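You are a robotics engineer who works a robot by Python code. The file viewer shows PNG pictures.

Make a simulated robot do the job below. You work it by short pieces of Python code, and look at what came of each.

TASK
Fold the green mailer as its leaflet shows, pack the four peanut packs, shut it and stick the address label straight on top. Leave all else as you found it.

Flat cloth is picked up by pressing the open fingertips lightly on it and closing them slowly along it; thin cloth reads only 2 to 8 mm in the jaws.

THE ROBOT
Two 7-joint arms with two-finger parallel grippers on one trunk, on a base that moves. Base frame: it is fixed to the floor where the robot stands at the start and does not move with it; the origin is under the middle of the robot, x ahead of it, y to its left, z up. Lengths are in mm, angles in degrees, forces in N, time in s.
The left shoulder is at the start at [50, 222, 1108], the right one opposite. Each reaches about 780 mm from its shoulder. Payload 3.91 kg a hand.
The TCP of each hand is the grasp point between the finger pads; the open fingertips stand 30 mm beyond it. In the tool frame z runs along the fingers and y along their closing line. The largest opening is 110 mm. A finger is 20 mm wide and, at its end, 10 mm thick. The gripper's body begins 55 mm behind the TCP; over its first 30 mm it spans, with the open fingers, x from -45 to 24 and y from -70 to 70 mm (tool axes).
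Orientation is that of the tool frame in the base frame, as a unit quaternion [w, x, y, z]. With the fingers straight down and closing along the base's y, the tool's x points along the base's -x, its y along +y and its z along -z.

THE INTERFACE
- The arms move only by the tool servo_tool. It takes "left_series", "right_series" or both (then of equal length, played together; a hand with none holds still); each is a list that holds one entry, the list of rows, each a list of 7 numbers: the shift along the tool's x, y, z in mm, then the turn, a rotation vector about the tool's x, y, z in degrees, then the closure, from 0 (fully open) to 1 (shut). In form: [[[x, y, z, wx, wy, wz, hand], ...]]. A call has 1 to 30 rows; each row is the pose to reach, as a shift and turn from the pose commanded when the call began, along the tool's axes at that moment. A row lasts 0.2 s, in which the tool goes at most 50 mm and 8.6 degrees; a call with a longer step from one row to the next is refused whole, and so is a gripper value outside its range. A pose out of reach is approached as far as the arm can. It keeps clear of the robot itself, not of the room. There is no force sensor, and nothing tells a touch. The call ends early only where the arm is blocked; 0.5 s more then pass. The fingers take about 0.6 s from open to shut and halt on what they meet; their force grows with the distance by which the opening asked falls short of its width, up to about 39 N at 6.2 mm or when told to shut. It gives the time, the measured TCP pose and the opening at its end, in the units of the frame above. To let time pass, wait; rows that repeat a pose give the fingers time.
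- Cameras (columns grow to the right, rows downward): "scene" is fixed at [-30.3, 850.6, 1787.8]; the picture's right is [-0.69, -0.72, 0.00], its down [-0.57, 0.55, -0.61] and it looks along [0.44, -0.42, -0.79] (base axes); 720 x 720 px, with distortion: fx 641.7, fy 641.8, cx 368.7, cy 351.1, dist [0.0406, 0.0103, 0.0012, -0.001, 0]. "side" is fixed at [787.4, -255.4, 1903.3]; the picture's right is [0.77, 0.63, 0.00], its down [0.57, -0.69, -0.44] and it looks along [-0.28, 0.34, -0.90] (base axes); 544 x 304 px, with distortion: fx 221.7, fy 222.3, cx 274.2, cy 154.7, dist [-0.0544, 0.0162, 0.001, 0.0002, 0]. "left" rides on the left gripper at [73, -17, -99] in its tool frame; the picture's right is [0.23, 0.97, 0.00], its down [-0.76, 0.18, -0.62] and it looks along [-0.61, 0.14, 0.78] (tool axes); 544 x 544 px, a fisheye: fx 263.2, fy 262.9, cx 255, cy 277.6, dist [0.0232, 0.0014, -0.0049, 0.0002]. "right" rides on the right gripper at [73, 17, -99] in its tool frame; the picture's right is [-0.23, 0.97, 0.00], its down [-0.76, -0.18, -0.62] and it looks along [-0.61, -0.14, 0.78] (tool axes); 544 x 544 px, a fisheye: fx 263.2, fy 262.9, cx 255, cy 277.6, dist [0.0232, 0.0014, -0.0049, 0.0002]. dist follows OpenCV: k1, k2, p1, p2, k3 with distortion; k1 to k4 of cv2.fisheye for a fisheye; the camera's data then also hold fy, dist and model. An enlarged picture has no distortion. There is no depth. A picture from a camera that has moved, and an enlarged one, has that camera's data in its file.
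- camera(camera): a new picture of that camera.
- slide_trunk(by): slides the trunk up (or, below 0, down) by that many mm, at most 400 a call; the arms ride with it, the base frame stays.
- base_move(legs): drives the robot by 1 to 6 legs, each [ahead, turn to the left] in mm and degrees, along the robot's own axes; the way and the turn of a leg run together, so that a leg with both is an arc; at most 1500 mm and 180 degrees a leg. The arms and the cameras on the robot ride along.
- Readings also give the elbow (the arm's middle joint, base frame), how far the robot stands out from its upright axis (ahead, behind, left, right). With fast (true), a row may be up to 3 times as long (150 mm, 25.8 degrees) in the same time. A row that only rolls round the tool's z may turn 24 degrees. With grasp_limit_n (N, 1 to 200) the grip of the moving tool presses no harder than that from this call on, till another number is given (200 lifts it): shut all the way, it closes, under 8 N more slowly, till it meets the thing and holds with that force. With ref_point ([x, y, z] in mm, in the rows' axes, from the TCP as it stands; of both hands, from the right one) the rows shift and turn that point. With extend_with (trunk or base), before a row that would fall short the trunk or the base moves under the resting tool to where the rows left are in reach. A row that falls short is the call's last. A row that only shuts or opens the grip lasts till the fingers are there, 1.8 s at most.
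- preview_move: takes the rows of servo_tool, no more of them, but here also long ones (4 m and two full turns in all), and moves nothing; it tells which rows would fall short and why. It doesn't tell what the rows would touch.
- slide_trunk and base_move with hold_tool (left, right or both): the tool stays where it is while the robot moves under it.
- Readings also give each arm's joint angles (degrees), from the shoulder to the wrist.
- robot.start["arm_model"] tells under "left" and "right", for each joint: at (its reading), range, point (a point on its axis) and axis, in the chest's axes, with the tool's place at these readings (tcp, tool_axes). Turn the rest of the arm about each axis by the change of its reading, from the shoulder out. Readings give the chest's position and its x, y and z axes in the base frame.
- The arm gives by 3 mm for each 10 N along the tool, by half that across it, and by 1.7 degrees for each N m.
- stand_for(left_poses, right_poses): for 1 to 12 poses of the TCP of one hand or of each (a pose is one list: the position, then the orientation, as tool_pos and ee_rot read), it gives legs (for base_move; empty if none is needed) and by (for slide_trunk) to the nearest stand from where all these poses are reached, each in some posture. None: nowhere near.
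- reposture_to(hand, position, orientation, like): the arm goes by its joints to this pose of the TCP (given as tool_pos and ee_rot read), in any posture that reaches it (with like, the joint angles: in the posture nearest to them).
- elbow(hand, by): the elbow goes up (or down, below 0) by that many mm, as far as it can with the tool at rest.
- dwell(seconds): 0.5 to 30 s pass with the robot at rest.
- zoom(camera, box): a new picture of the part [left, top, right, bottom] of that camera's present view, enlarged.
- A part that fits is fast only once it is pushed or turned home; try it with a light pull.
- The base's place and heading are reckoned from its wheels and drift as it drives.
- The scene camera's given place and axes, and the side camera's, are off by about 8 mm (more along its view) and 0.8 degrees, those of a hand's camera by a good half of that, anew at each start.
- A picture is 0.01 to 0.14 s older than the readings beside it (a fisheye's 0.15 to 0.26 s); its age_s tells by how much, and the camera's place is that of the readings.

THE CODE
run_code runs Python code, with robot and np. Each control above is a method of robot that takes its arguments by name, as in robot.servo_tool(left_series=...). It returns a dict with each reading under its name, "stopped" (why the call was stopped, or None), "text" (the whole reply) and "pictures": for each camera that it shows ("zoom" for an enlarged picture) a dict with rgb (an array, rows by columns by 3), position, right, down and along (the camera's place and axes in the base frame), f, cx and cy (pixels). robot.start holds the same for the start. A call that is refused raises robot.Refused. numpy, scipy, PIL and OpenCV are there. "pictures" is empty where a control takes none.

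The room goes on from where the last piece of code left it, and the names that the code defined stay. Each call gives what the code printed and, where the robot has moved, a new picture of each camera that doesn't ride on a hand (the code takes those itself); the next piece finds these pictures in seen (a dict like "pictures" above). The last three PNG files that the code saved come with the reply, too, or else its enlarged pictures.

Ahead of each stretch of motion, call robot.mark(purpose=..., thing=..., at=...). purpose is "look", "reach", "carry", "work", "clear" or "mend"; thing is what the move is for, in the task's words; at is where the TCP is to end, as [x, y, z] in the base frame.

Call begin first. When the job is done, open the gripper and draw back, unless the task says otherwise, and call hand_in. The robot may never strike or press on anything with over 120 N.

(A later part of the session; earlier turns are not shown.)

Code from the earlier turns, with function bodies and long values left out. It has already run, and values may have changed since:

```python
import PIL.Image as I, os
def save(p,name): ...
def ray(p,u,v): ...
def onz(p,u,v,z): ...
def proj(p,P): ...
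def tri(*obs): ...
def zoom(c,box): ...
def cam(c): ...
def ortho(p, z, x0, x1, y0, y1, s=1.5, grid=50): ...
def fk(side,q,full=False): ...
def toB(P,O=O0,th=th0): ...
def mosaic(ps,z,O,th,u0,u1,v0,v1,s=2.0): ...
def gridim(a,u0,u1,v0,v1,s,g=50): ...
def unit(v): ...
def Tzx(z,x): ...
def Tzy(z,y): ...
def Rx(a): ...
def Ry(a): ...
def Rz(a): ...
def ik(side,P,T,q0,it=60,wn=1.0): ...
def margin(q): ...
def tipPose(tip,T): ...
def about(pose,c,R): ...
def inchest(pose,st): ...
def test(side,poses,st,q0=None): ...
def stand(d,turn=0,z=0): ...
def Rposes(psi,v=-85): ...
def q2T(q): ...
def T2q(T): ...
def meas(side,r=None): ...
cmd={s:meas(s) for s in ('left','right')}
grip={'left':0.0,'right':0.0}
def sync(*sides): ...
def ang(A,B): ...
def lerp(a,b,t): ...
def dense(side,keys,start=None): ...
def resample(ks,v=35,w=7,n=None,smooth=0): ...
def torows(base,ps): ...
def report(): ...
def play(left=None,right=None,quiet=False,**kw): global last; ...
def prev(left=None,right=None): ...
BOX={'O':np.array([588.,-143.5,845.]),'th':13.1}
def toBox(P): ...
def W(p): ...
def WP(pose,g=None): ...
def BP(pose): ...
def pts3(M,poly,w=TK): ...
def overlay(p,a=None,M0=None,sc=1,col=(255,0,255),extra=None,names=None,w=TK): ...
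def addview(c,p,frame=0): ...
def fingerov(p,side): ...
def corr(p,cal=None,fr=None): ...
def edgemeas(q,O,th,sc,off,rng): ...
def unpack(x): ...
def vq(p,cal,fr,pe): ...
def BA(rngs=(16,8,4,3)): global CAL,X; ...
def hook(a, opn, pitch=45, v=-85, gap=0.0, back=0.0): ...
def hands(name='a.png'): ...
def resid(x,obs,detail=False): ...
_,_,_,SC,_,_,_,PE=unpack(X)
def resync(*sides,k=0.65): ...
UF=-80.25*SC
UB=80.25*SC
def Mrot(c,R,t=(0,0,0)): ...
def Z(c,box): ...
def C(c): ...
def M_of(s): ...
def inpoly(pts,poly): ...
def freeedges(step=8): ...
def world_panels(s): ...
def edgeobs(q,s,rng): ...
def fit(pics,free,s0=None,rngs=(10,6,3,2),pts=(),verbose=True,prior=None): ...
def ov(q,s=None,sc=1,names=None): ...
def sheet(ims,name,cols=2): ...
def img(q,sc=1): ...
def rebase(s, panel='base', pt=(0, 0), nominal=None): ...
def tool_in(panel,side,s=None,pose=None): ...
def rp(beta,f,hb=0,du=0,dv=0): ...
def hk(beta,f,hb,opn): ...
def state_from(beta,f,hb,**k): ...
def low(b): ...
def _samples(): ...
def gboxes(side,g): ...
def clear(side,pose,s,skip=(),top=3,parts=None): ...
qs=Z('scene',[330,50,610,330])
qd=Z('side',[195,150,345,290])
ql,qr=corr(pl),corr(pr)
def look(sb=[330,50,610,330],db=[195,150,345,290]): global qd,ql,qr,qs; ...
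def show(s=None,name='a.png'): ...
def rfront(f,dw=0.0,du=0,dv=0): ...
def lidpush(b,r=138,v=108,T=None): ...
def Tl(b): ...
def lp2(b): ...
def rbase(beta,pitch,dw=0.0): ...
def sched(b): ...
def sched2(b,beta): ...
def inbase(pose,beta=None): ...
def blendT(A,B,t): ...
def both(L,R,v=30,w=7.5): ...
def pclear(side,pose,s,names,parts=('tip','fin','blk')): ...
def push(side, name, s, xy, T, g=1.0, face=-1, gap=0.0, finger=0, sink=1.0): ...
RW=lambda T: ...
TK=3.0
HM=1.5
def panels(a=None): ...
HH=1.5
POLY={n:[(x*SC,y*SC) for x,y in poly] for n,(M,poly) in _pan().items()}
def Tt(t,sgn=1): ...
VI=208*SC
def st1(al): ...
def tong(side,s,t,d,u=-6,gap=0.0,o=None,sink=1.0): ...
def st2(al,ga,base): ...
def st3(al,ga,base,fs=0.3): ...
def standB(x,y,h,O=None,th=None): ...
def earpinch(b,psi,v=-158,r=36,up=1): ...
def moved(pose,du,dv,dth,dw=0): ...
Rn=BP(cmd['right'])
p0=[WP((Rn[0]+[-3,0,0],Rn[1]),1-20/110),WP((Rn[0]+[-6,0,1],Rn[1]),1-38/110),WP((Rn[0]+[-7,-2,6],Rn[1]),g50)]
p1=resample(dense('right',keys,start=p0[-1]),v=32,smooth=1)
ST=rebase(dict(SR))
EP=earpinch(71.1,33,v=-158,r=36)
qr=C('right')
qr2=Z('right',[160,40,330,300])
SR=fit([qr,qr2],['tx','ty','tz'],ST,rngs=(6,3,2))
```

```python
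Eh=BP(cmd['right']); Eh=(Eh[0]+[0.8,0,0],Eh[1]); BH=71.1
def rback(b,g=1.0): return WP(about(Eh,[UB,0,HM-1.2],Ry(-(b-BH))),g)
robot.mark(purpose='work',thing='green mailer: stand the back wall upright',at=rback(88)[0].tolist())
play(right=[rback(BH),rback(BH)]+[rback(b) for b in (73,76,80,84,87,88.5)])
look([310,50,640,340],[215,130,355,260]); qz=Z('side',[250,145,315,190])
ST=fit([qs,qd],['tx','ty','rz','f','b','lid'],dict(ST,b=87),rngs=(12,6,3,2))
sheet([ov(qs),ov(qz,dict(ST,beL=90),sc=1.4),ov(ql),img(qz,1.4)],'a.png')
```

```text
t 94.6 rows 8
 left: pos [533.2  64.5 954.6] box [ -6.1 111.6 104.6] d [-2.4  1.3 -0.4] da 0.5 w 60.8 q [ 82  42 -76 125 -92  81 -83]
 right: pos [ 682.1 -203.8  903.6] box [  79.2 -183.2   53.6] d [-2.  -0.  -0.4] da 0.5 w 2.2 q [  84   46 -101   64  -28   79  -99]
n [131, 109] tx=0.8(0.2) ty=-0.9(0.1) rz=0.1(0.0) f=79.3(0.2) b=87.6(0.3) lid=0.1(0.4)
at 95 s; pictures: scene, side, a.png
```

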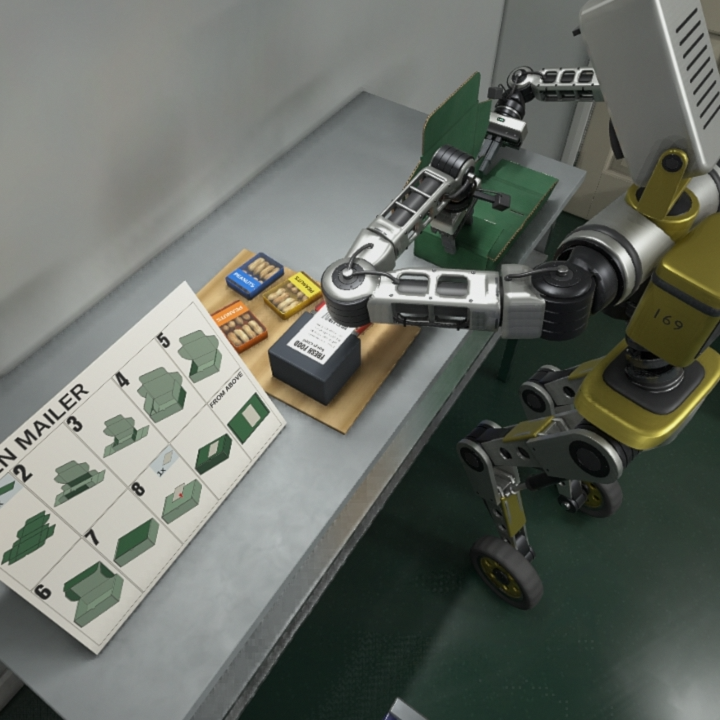

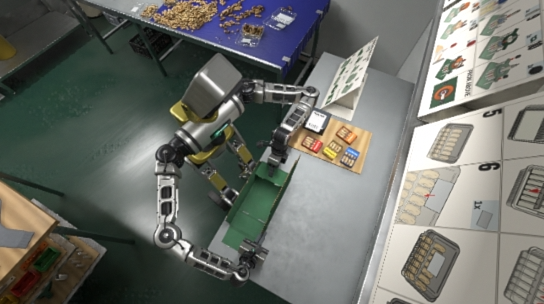

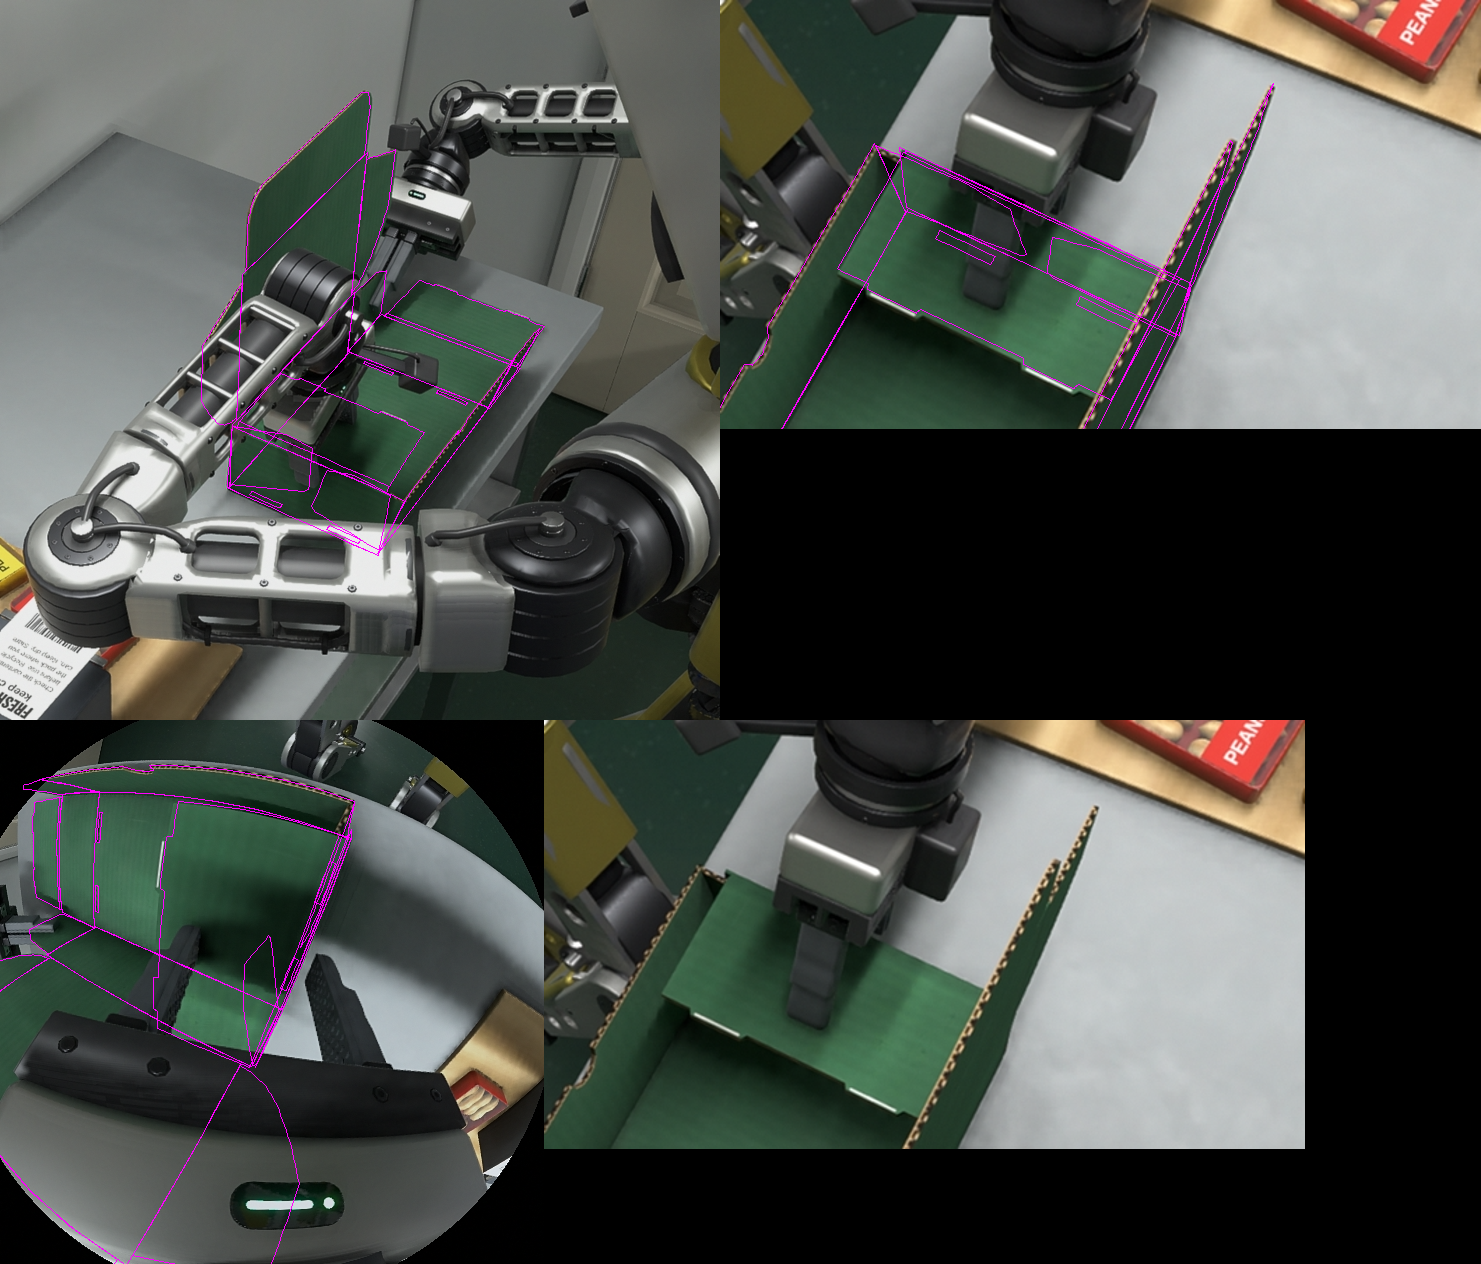

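```python
cmd['left']=(cmd['left'][0]+Rz(BOX['th'])@np.array([-1.6,0.8,-1.4]),cmd['left'][1])
SL=fit([ql,Z('left',[20,60,380,340])],['tx','ty','tz','iL'],dict(ST,beL=90,sL=35,iL=52),rngs=(6,3,2))
B0=dict(SL,ry=0,tz=0,rx=0)
def st4(ga,base,al=90): return dict(base,wL=al,sL=np.interp(ga,[85,180],[35,90]),iL=ga-np.interp(ga,[85,180],[35,90]),beL=90,feL=90)
plan=[(92,18,53,1.5),(101,13,54,1),(110,7,55,.5),(119,2,55,0),(128,0,55,0),(136,0,55,0)]
L4=[]
for ga,t,d,gp in plan:
    s=st4(ga,B0); L=tong('left',s,t,d,gap=gp,u=-4); L4.append(L)
    print(ga,'o %.0f'%(110*(1-L[2])),toBox(L[0]+30*L[1][:,2]),clear('left',L,s,top=3))
robot.mark(purpose='work',thing='green mailer: roll the left inner wall down',at=L4[-1][0].tolist())
p=resample(dense('left',L4[:3]),v=6,w=3); prev(left=resample(dense('left',L4),v=6,w=3)); play(left=p)
look([310,50,640,340],[215,130,355,260]); qz=Z('side',[250,145,315,190])
ST=fit([qs,qd],['tx','ty','rz','f','b','lid'],st4(110,ST),rngs=(8,6,3,2))
sheet([ov(qs),ov(qz,sc=1.4),ov(ql,st4(110,dict(SL,f=ST['f']))),img(qz,1.4)],'a.png')
```

```text
n [98, 109] tx=0.5(0.1) ty=-2.4(0.3) tz=-0.4(0.1) iL=49.8(0.5)
92 o 58 [-3.6 96.1 72.4] [(-0.9, 'tip-', 'iL'), (1.5, 'tip+', 'wL'), (4.2, 'tip+', 'feL')]
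101 o 57 [-3.6 95.6 66.1] [(-0.7, 'tip-', 'iL'), (1.0, 'tip+', 'wL'), (3.7, 'tip+', 'beL')]
110 o 55 [-3.6 95.8 61.1] [(-0.8, 'tip-', 'iL'), (0.5, 'tip+', 'wL'), (2.9, 'tip+', 'sL')]
119 o 51 [-3.6 97.  55.7] [(-0.8, 'tip-', 'iL'), (0.1, 'tip+', 'wL'), (0.8, 'fin+', 'sL')]
128 o 48 [-3.6 98.8 49.4] [(-0.7, 'tip-', 'iL'), (0.0, 'fin+', 'sL'), (0.0, 'fin+', 'wL')]
136 o 44 [ -3.6 100.8  43.5] [(-0.8, 'tip-', 'iL'), (0.0, 'fin+', 'sL'), (0.0, 'fin+', 'wL')]
9 rows: every row is in reach
t 96.2 rows 5
 left: pos [538.   52.5 943.4] box [-4.1 98.8 93.4] d [-0.5 -0.6  2.5] da 0.2 w 56.2 q [ 86  31 -81 117 -91  91 -81]
 right: pos [ 682.3 -204.   903.7] box [  79.3 -183.4   53.7] d [-1.9 -0.2 -0.3] da 0.5 w 1.8 q [  84   46 -101   63  -28   79  -99]
n [121, 99] tx=0.8(0.2) ty=-1.2(0.1) rz=0.1(0.0) f=79.5(0.2) b=87.2(0.5) lid=0.8(0.6)
at 96 s; pictures: scene, side, a.png
```

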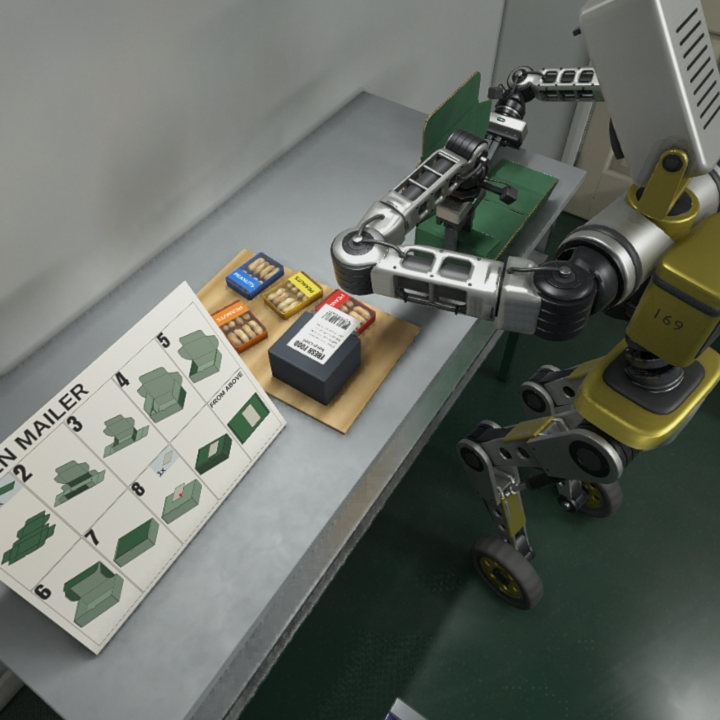

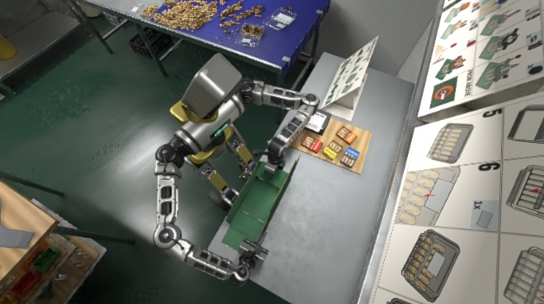

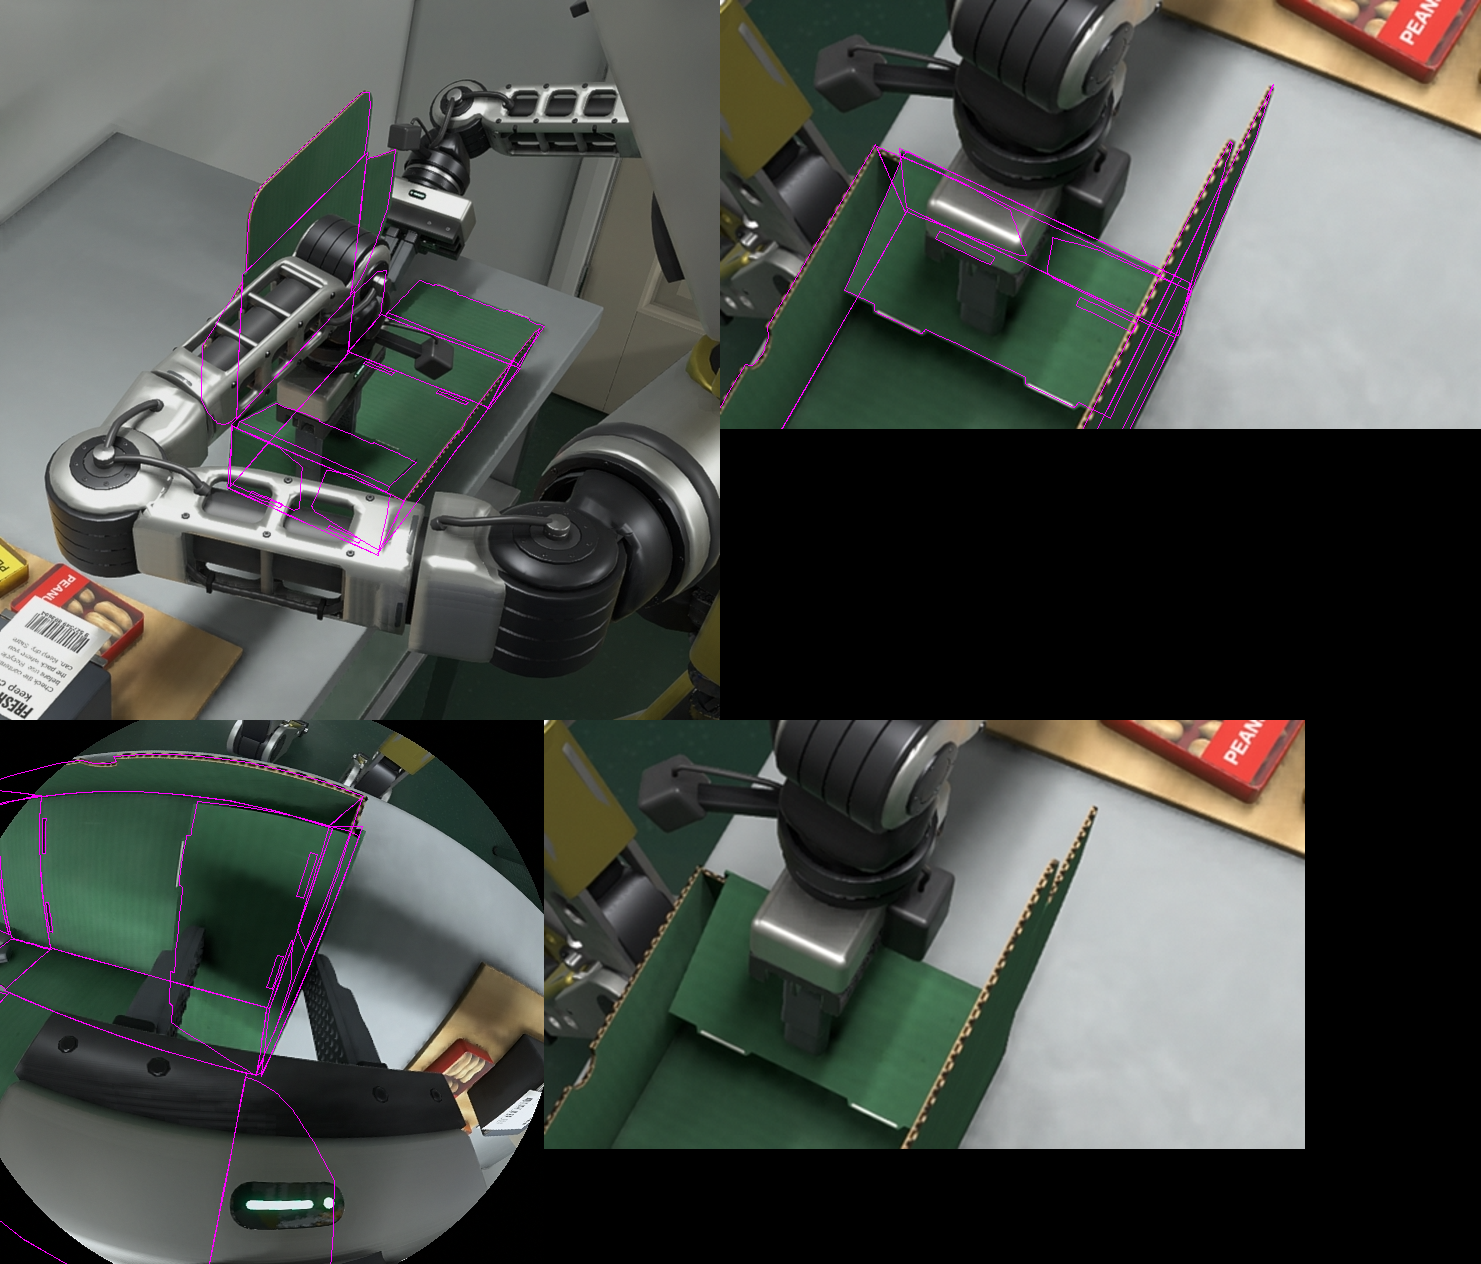

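```python
L5=L4[3:]+[tong('left',st4(ga,B0),0,55,gap=0,u=-4) for ga in (144,152,160)]
for L in L5: print('o %.1f'%(110*(1-L[2])),toBox(L[0]+30*L[1][:,2]))
robot.mark(purpose='work',thing='green mailer: roll the left inner wall down',at=L5[-1][0].tolist())
p=resample(dense('left',L5),v=5,w=3); play(left=p)
look([310,50,640,340],[215,130,355,260]); qz=Z('side',[250,145,315,190]); qv=Z('left',[130,60,400,340])
ST=fit([qs,qd],['tx','ty','rz','f','b','lid'],st4(160,ST),rngs=(8,6,3,2))
SL=fit([ql,qv],['tx','ty','tz','iL'],ST,rngs=(6,3,2))
sheet([ov(qv,SL),img(qv),ov(qz,sc=1.4),img(qz,1.4)],'a.png')
```

```text
o 51.2 [-3.6 97.  55.7]
o 47.5 [-3.6 98.8 49.4]
o 43.5 [ -3.6 100.8  43.5]
o 38.6 [ -3.6 103.2  38. ]
o 32.8 [ -3.7 106.1  33. ]
o 26.2 [ -3.7 109.4  28.8]
t 98.3 rows 8
 left: pos [536.1  58.4 929.5] box [ -4.7 105.   79.5] d [-1.  -4.4 20.7] da 1.6 w 37.9 q [ 86  29 -84 116 -92  94 -80]
 right: pos [ 683.4 -204.8  902.2] box [  80.2 -184.4   52.2] d [-1.  -1.3 -1.8] da 0.4 w 2.3 q [  84   46 -101   63  -28   79 -100]
n [110, 97] tx=0.7(0.2) ty=-1.5(0.1) rz=0.1(0.0) f=80.6(0.2) b=87.8(0.5) lid=0.5(0.6)
n [46, 26] tx=1.6(0.2) ty=3.7(0.3) tz=2.6(0.4) iL=74.0(0.5)
at 100 s; pictures: scene, side, a.png
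```

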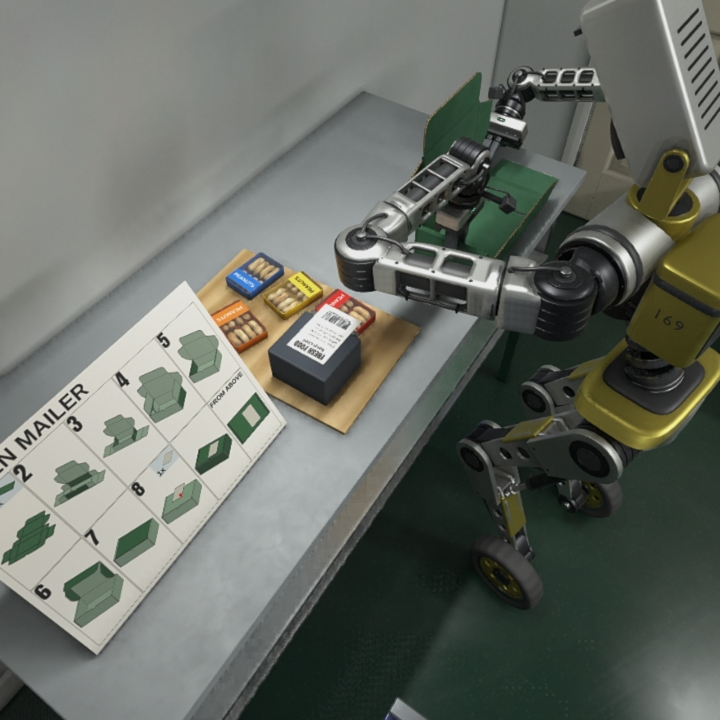

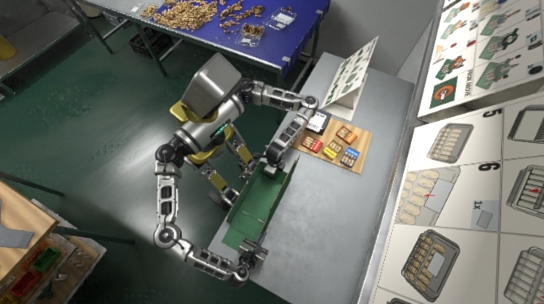

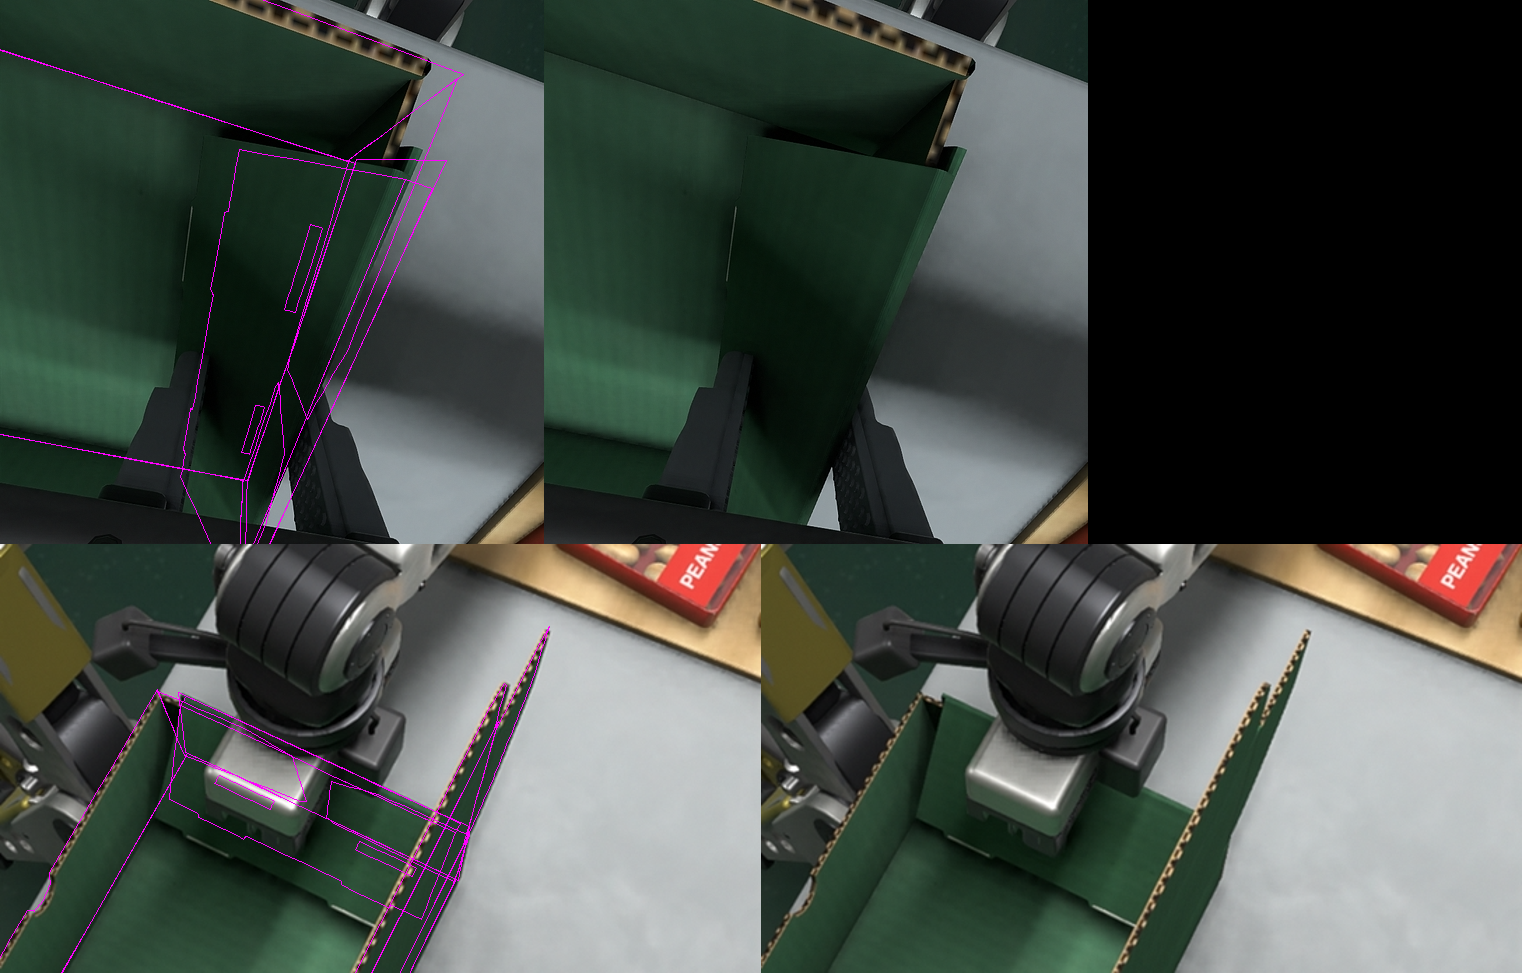

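```python
Pm,Tm=meas('left')
P0,T0=cmd['left']
tgt=np.array([P0[0],P0[1],Pm[2]-1.0])
robot.mark(purpose='mend',thing='left inner wall of the green mailer',at=tgt.tolist())
play(left=resample(dense('left',[(tgt,T0,1-40/110)]),v=8))
look([310,50,640,340],[250,145,315,190])
sheet([img(qs,1),img(qd,1),img(ql,1),img(qr,1)],'a.png')
```

```text
t 102.0 rows 3
 left: pos [535.4  62.1 930.6] box [ -4.5 108.8  80.6] d [-0.9 -0.6  2.1] da 0.3 w 40.7 q [ 86  29 -84 116 -91  95 -80]
 right: pos [ 682.9 -203.4  904.1] box [  80.  -183.    54.1] d [-1.1  0.2  0.1] da 0.5 w 1.9 q [  84   46 -101   63  -28   79  -99]
at 102 s; pictures: scene, side, a.png
```

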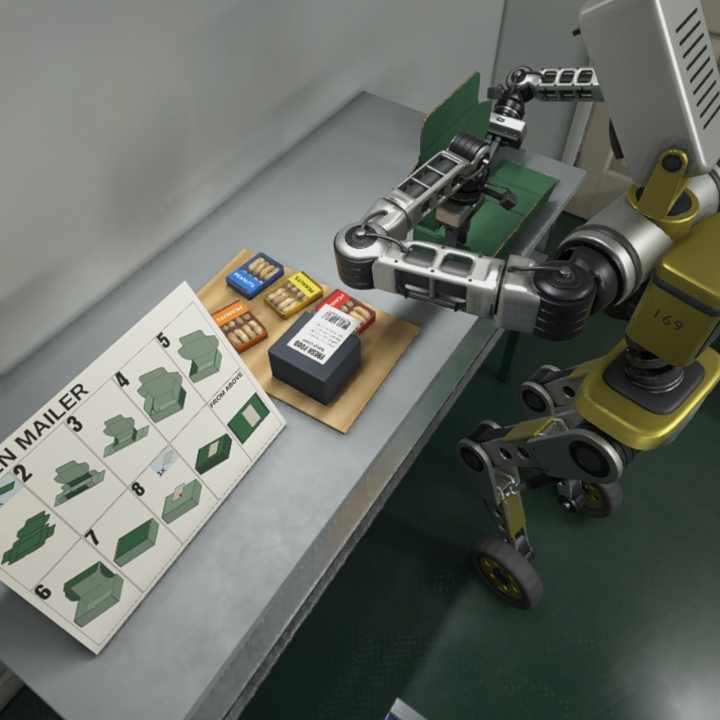

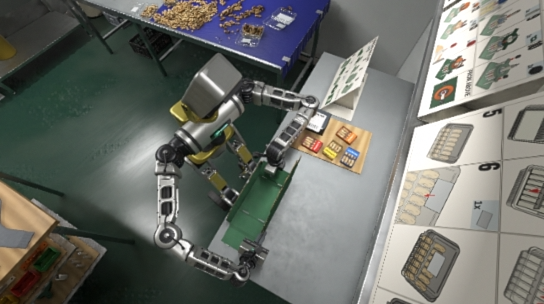

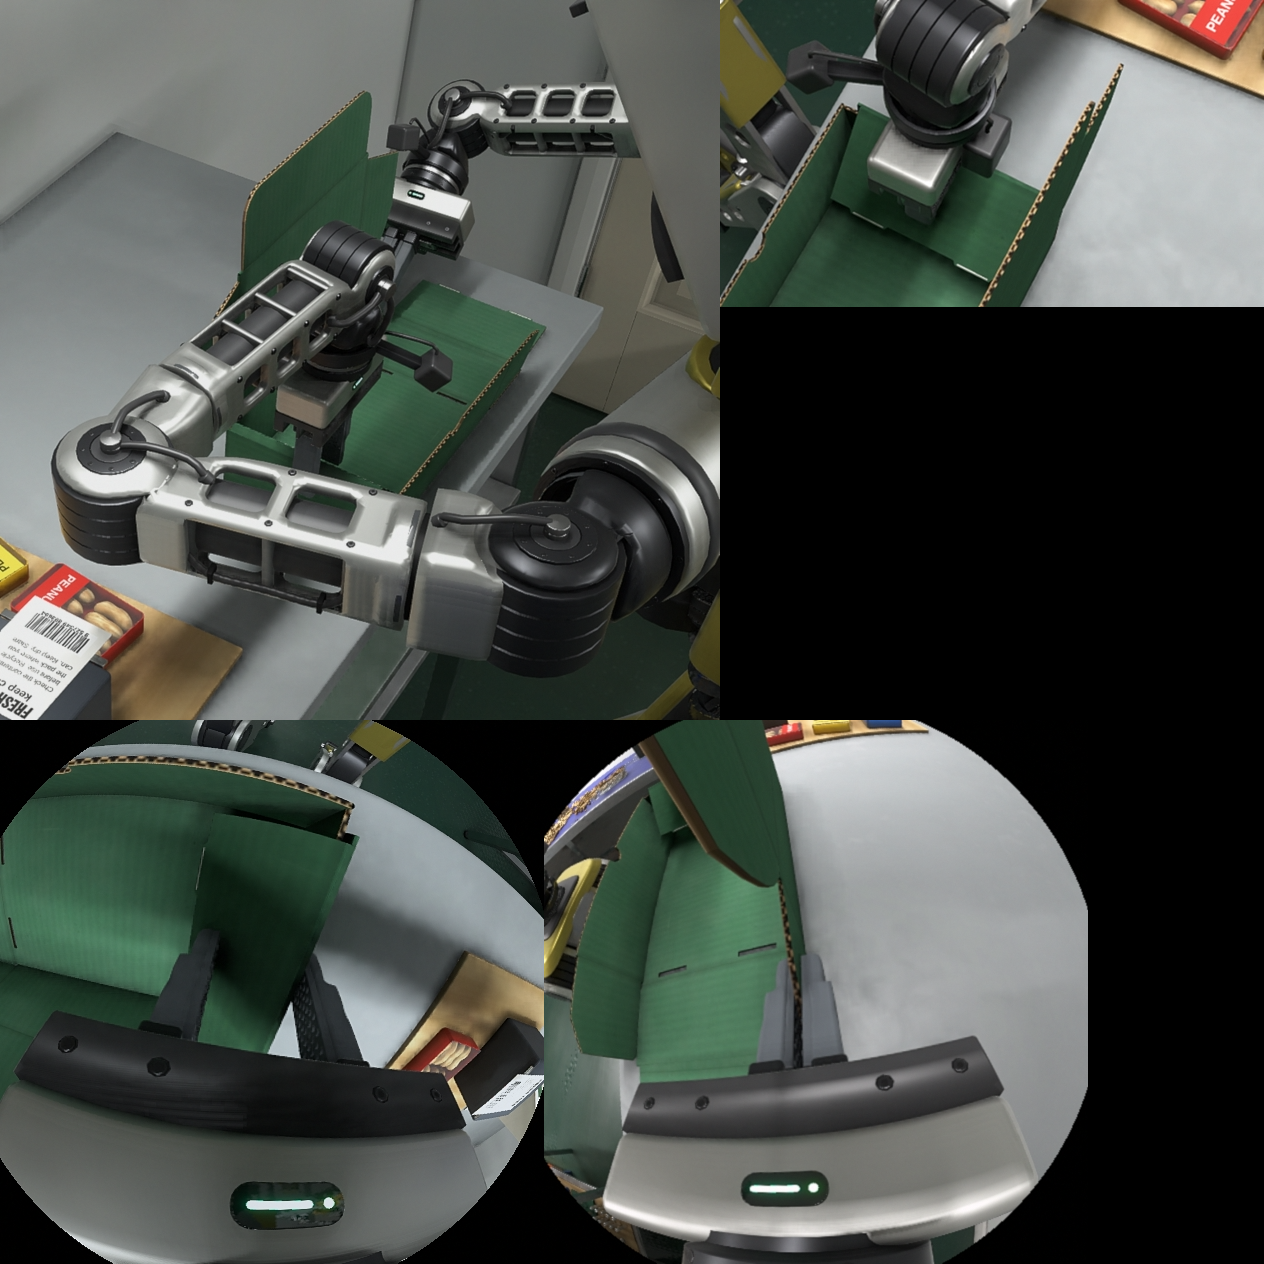

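```python
z1=Z('left',[280,50,390,160]); z2=Z('left',[150,60,400,310]); z3=Z('side',[255,150,275,170]); z4=Z('right',[80,50,170,140])
sheet([img(z1,1),img(z2,1),img(z3,1),img(z4,1)],'a.png')
print(z1['rgb'].shape)
print(ST); print(B0 if 'B0' in globals() else None)
```

```text
(544, 544, 3)
{'tx': np.float64(0.7121530919419611), 'ty': np.float64(-1.4633791089409853), 'tz': np.float64(0.511707911794474), 'rx': np.float64(0.05087316728890632), 'ry': np.float64(-0.18214053736429608), 'rz': np.float64(0.1398148932392468), 'f': np.float64(80.6153872385281), 'b': np.float64(87.84381866461382), 'lid': np.float64(0.5005706835253687), 'tuck': np.float64(0.07070650164914995), 'feL': 90, 'feR': 0.0, 'beL': 90, 'beR': 0.0, 'wL': 90, 'sL': np.float64(78.42105263157896), 'iL': np.float64(81.57894736842104), 'wR': np.float64(-0.09858690123082336), 'sR': 0.0, 'iR': 0.0, 'flL': np.float64(1.1330571733440016), 'flR': 0.0}
{'tx': np.float64(0.5278509487646216), 'ty': np.float64(-2.361173465949954), 'tz': 0, 'rx': 0, 'ry': 0, 'rz': np.float64(0.12095998990666498), 'f': np.float64(79.32190910313356), 'b': np.float64(87.6419718861249), 'lid': np.float64(0.08670520262113941), 'tuck': np.float64(0.07070650164914995), 'feL': 90, 'feR': 0.0, 'beL': 90, 'beR': 0.0, 'wL': 90, 'sL': 35, 'iL': np.float64(49.78371426279647), 'wR': np.float64(-0.09858690123082336), 'sR': 0.0, 'iR': 0.0, 'flL': np.float64(1.1330571733440016), 'flR': 0.0}
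at 102 s; pictures: a.png
```

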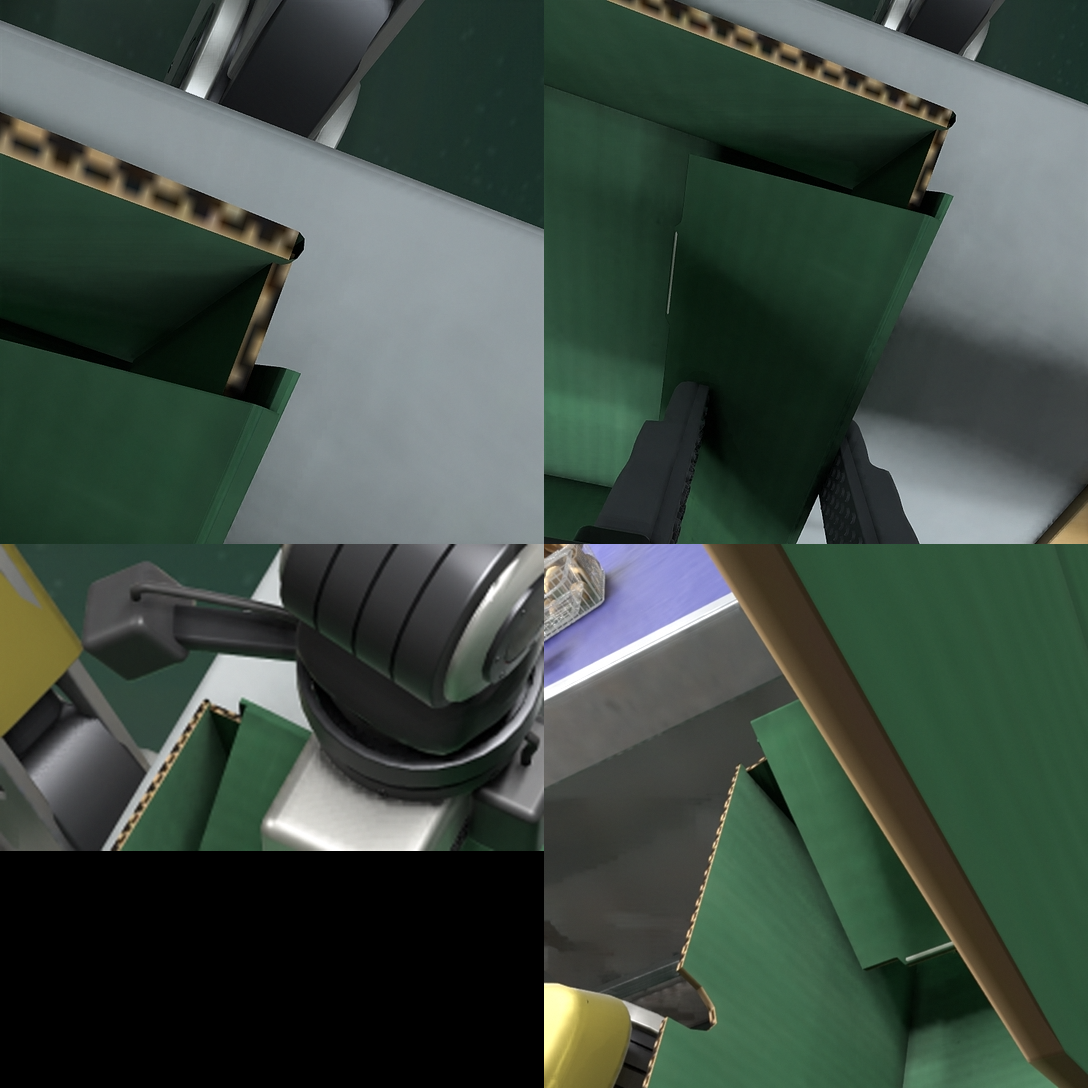

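```python
for k in ['base','front','back','lid','tuck','feL','beL','wL','sL','iL','flL','slot0L']:
    print(k,np.round(np.array(POLY[k]),1).tolist())
print(HH,TK,HM,VI,UF,UB,BOX)
s=dict(B0,f=80,sL=25,iL=110)
sheet([ov(z1,s,1),ov(z2,s,1),ov(z3,dict(ST,sL=25,iL=110),1),ov(z4,dict(ST,sL=25,iL=110),1)],'a.png')
```

```text
base [[-79.4, -123.4], [79.4, -123.4], [79.4, 123.4], [-79.4, 123.4]]
front [[-79.4, -120.4], [-79.4, 120.4], [-154.7, 120.4], [-154.7, 10.9], [-147.0, 7.7], [-143.8, 0.0], [-147.0, -7.7], [-154.7, -10.9], [-154.7, -120.4]]
back [[79.4, -120.4], [154.6, -120.4], [154.6, 120.4], [79.4, 120.4]]
lid [[154.6, -112.7], [308.8, -112.7], [308.8, 112.7], [154.6, 112.7]]
tuck [[308.8, -107.3], [356.1, -107.3], [371.0, -100.9], [377.5, -86.1], [377.5, 86.1], [371.0, 100.9], [356.1, 107.3], [308.8, 107.3]]
feL [[-82.4, 120.4], [-82.4, 190.9], [-86.1, 195.1], [-136.5, 195.1], [-148.9, 170.2], [-152.8, 120.4]]
beL [[82.4, 120.4], [82.4, 190.9], [86.1, 195.1], [136.5, 195.1], [148.9, 170.2], [152.8, 120.4]]
wL [[-80.6, 123.4], [80.6, 123.4], [80.6, 199.3], [-80.6, 199.3]]
sL [[-76.2, 199.3], [76.2, 199.3], [76.2, 205.8], [-76.2, 205.8]]
iL [[-76.2, 205.8], [76.2, 205.8], [73.5, 278.5], [56.4, 278.5], [55.4, 281.4], [28.7, 281.4], [27.7, 278.5], [-27.7, 278.5], [-28.7, 281.4], [-55.4, 281.4], [-56.4, 278.5], [-73.5, 278.5]]
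flL [[157.8, 112.7], [159.3, 122.7], [165.2, 135.5], [176.1, 148.4], [197.9, 164.2], [223.1, 178.4], [279.5, 178.4], [301.7, 112.7]]
slot0L [[25.2, 114.5], [58.3, 114.5], [58.3, 119.4], [25.2, 119.4]]
1.5 3.0 1.5 205.76784245230084 -79.38879498460165 79.38879498460165 {'O': array([564.1, -42.9, 850. ]), 'th': np.float64(12.890111435773889)}
at 102 s; pictures: a.png
```

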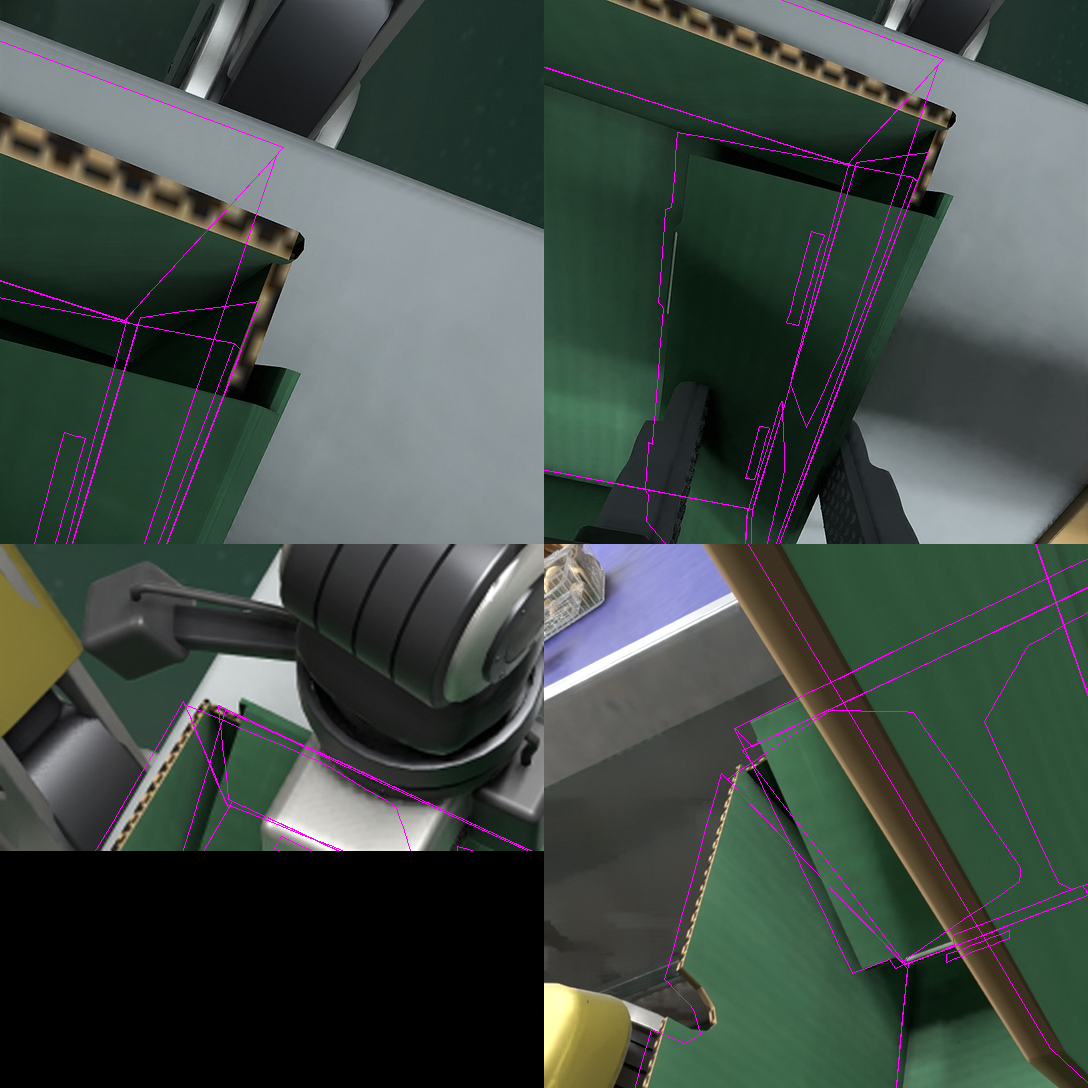

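```python
qd=Z('side',[215,130,355,260]); qd2=Z('side',[250,145,315,190])
s0=dict(ST,sL=40,iL=97,f=82)
pts=[(z1,'front',(-154.7/SC,120.4/SC),(295,245)),(z2,'iL',(-73.5/SC,278.5/SC),(149,155)),(z4,'iL',(-73.5/SC,278.5/SC),(318,423)),(z4,'front',(-154.7/SC,120.4/SC),(196,223)),(z3,'front',(-154.7/SC,120.4/SC),(208,158)),(z3,'wL',(-80.6/SC,199.3/SC),(243,158)),(z1,'wL',(-80.6/SC,199.3/SC),(290,371))]
S1=fit([qs,qd,qd2],['tx','ty','rz','f','b','lid','sL','iL','wL'],s0,rngs=(6,4,2),pts=[p for p in pts if p[0] is z3])
SLn=fit([ql,z1,z2],['tx','ty','rz','f','sL','iL','wL'],S1,rngs=(6,4,2),pts=[p for p in pts if p[0] is z1 or p[0] is z2])
SRn=fit([qr,z4],['tx','ty','rz','f','b','sL','iL','wL'],S1,rngs=(6,4,2),pts=[p for p in pts if p[0] is z4])
sheet([ov(z1,SLn,1),ov(z2,SLn,1),ov(qd2,S1,1),ov(z4,SRn,1)],'a.png')
sheet([ov(qs,S1,1),ov(qd,S1,1),ov(ql,SLn,1),ov(qr,SRn,1)],'b.png')
```

```text
n [130, 91, 29] tx=3.1(0.2) ty=1.0(0.2) rz=-1.0(0.0) f=81.3(0.2) b=87.1(0.5) lid=0.9(0.7) sL=42.1(18.5) iL=96.6(15.7) wL=89.8(0.8)
n [32, 8, 14] tx=2.7(0.2) ty=1.0(0.5) rz=-1.1(0.1) f=81.5(0.1) sL=54.0(16.7) iL=83.9(16.1) wL=89.0(1.3)
n [81, 25] tx=2.7(0.3) ty=1.0(0.2) rz=-1.4(0.1) f=83.0(0.4) b=86.9(0.2) sL=48.0(10.3) iL=87.0(10.7) wL=89.6(1.0)
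at 102 s; pictures: a.png, b.png
```

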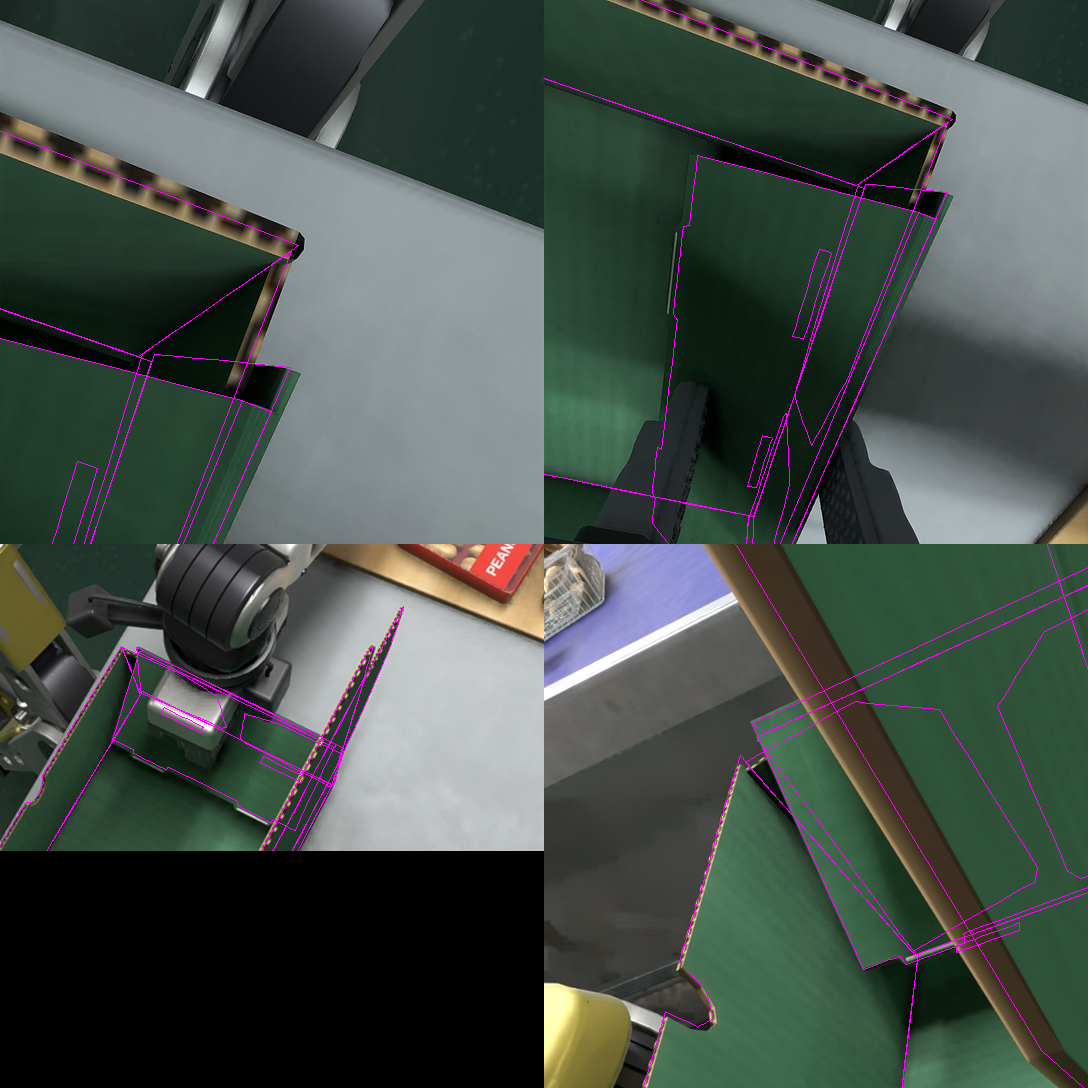

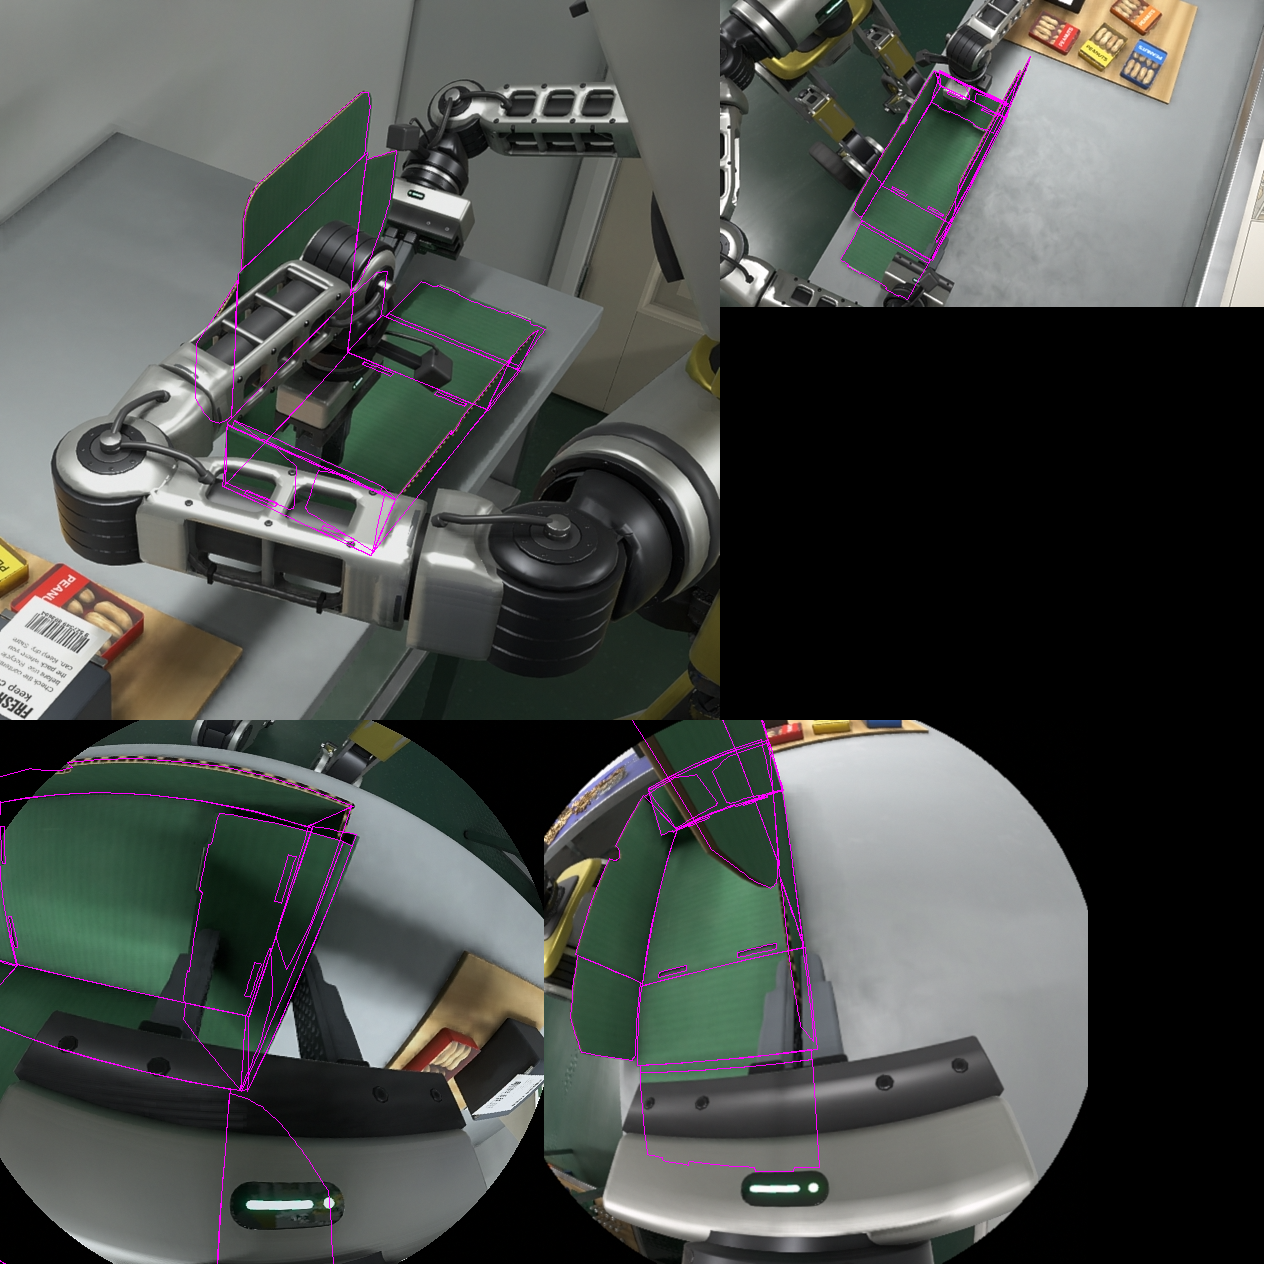

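```python
print(z1['f'],toBox(z1['position']))
p=W([-85,120,76])
for d in np.eye(3): print(proj(z1,W(np.array([-85,120,76])+d))-proj(z1,p))
z5=Z('left',[325,98,365,138]); z6=Z('right',[100,68,125,93]); z7=Z('side',[286,160,302,176]); z8=Z('scene',[405,215,445,255])
def br(q,k=1.8,g=0.7,sc=1):
    a=np.asarray(q['rgb']).astype(float)/255; a=np.clip(a**g*k**0.3,0,1); im=I.fromarray((a*255).astype('uint8')); return im if sc==1 else im.resize((int(im.width*sc),int(im.height*sc)),I.BICUBIC)
sheet([br(z5),br(z6),br(z7),br(z8,sc=0.75)],'a.png')
print(robot.start['arm_model']['left'])
```

```text
660.6 [-70.1  92.3 175. ]
[[-4.5 11.9]]
[[8.3 2.9]]
[[ 3. -1.]]
{'at': [91.33, 63.92, -65.83, 114.66, -78.18, 112.62, -126.73], 'range': [[-66.0, 170.0], [-23.0, 147.0], [-147.0, 147.0], [2.0, 144.0], [-164.0, 164.0], [-115.0, 115.0], [-172.0, 172.0]], 'point': [[50.0, 157.8, 0.0], [50.0, 222.2, 0.0], [89.2, 302.4, 0.9], [197.0, 481.5, 11.6], [262.6, 426.4, 50.9], [370.9, 281.6, 126.3], [370.8, 281.6, 71.3]], 'axis': [[0.0, -1.0, 0.0], [-0.0233, 0.0, 0.9997], [-0.4394, -0.8982, -0.0102], [0.3889, -0.18, -0.9035], [-0.5526, 0.7392, -0.3851], [0.8012, 0.5984, -0.001], [0.0005, 0.0011, 1.0]], 'slides': [False, False, False, False, False, False, False], 'tcp': [370.8, 281.4, -63.7], 'tool_axes': [[-1.0, -0.0004, 0.0005], [-0.0004, 1.0, -0.0011], [-0.0005, -0.0011, -1.0]]}
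at 102 s; pictures: a.png
```

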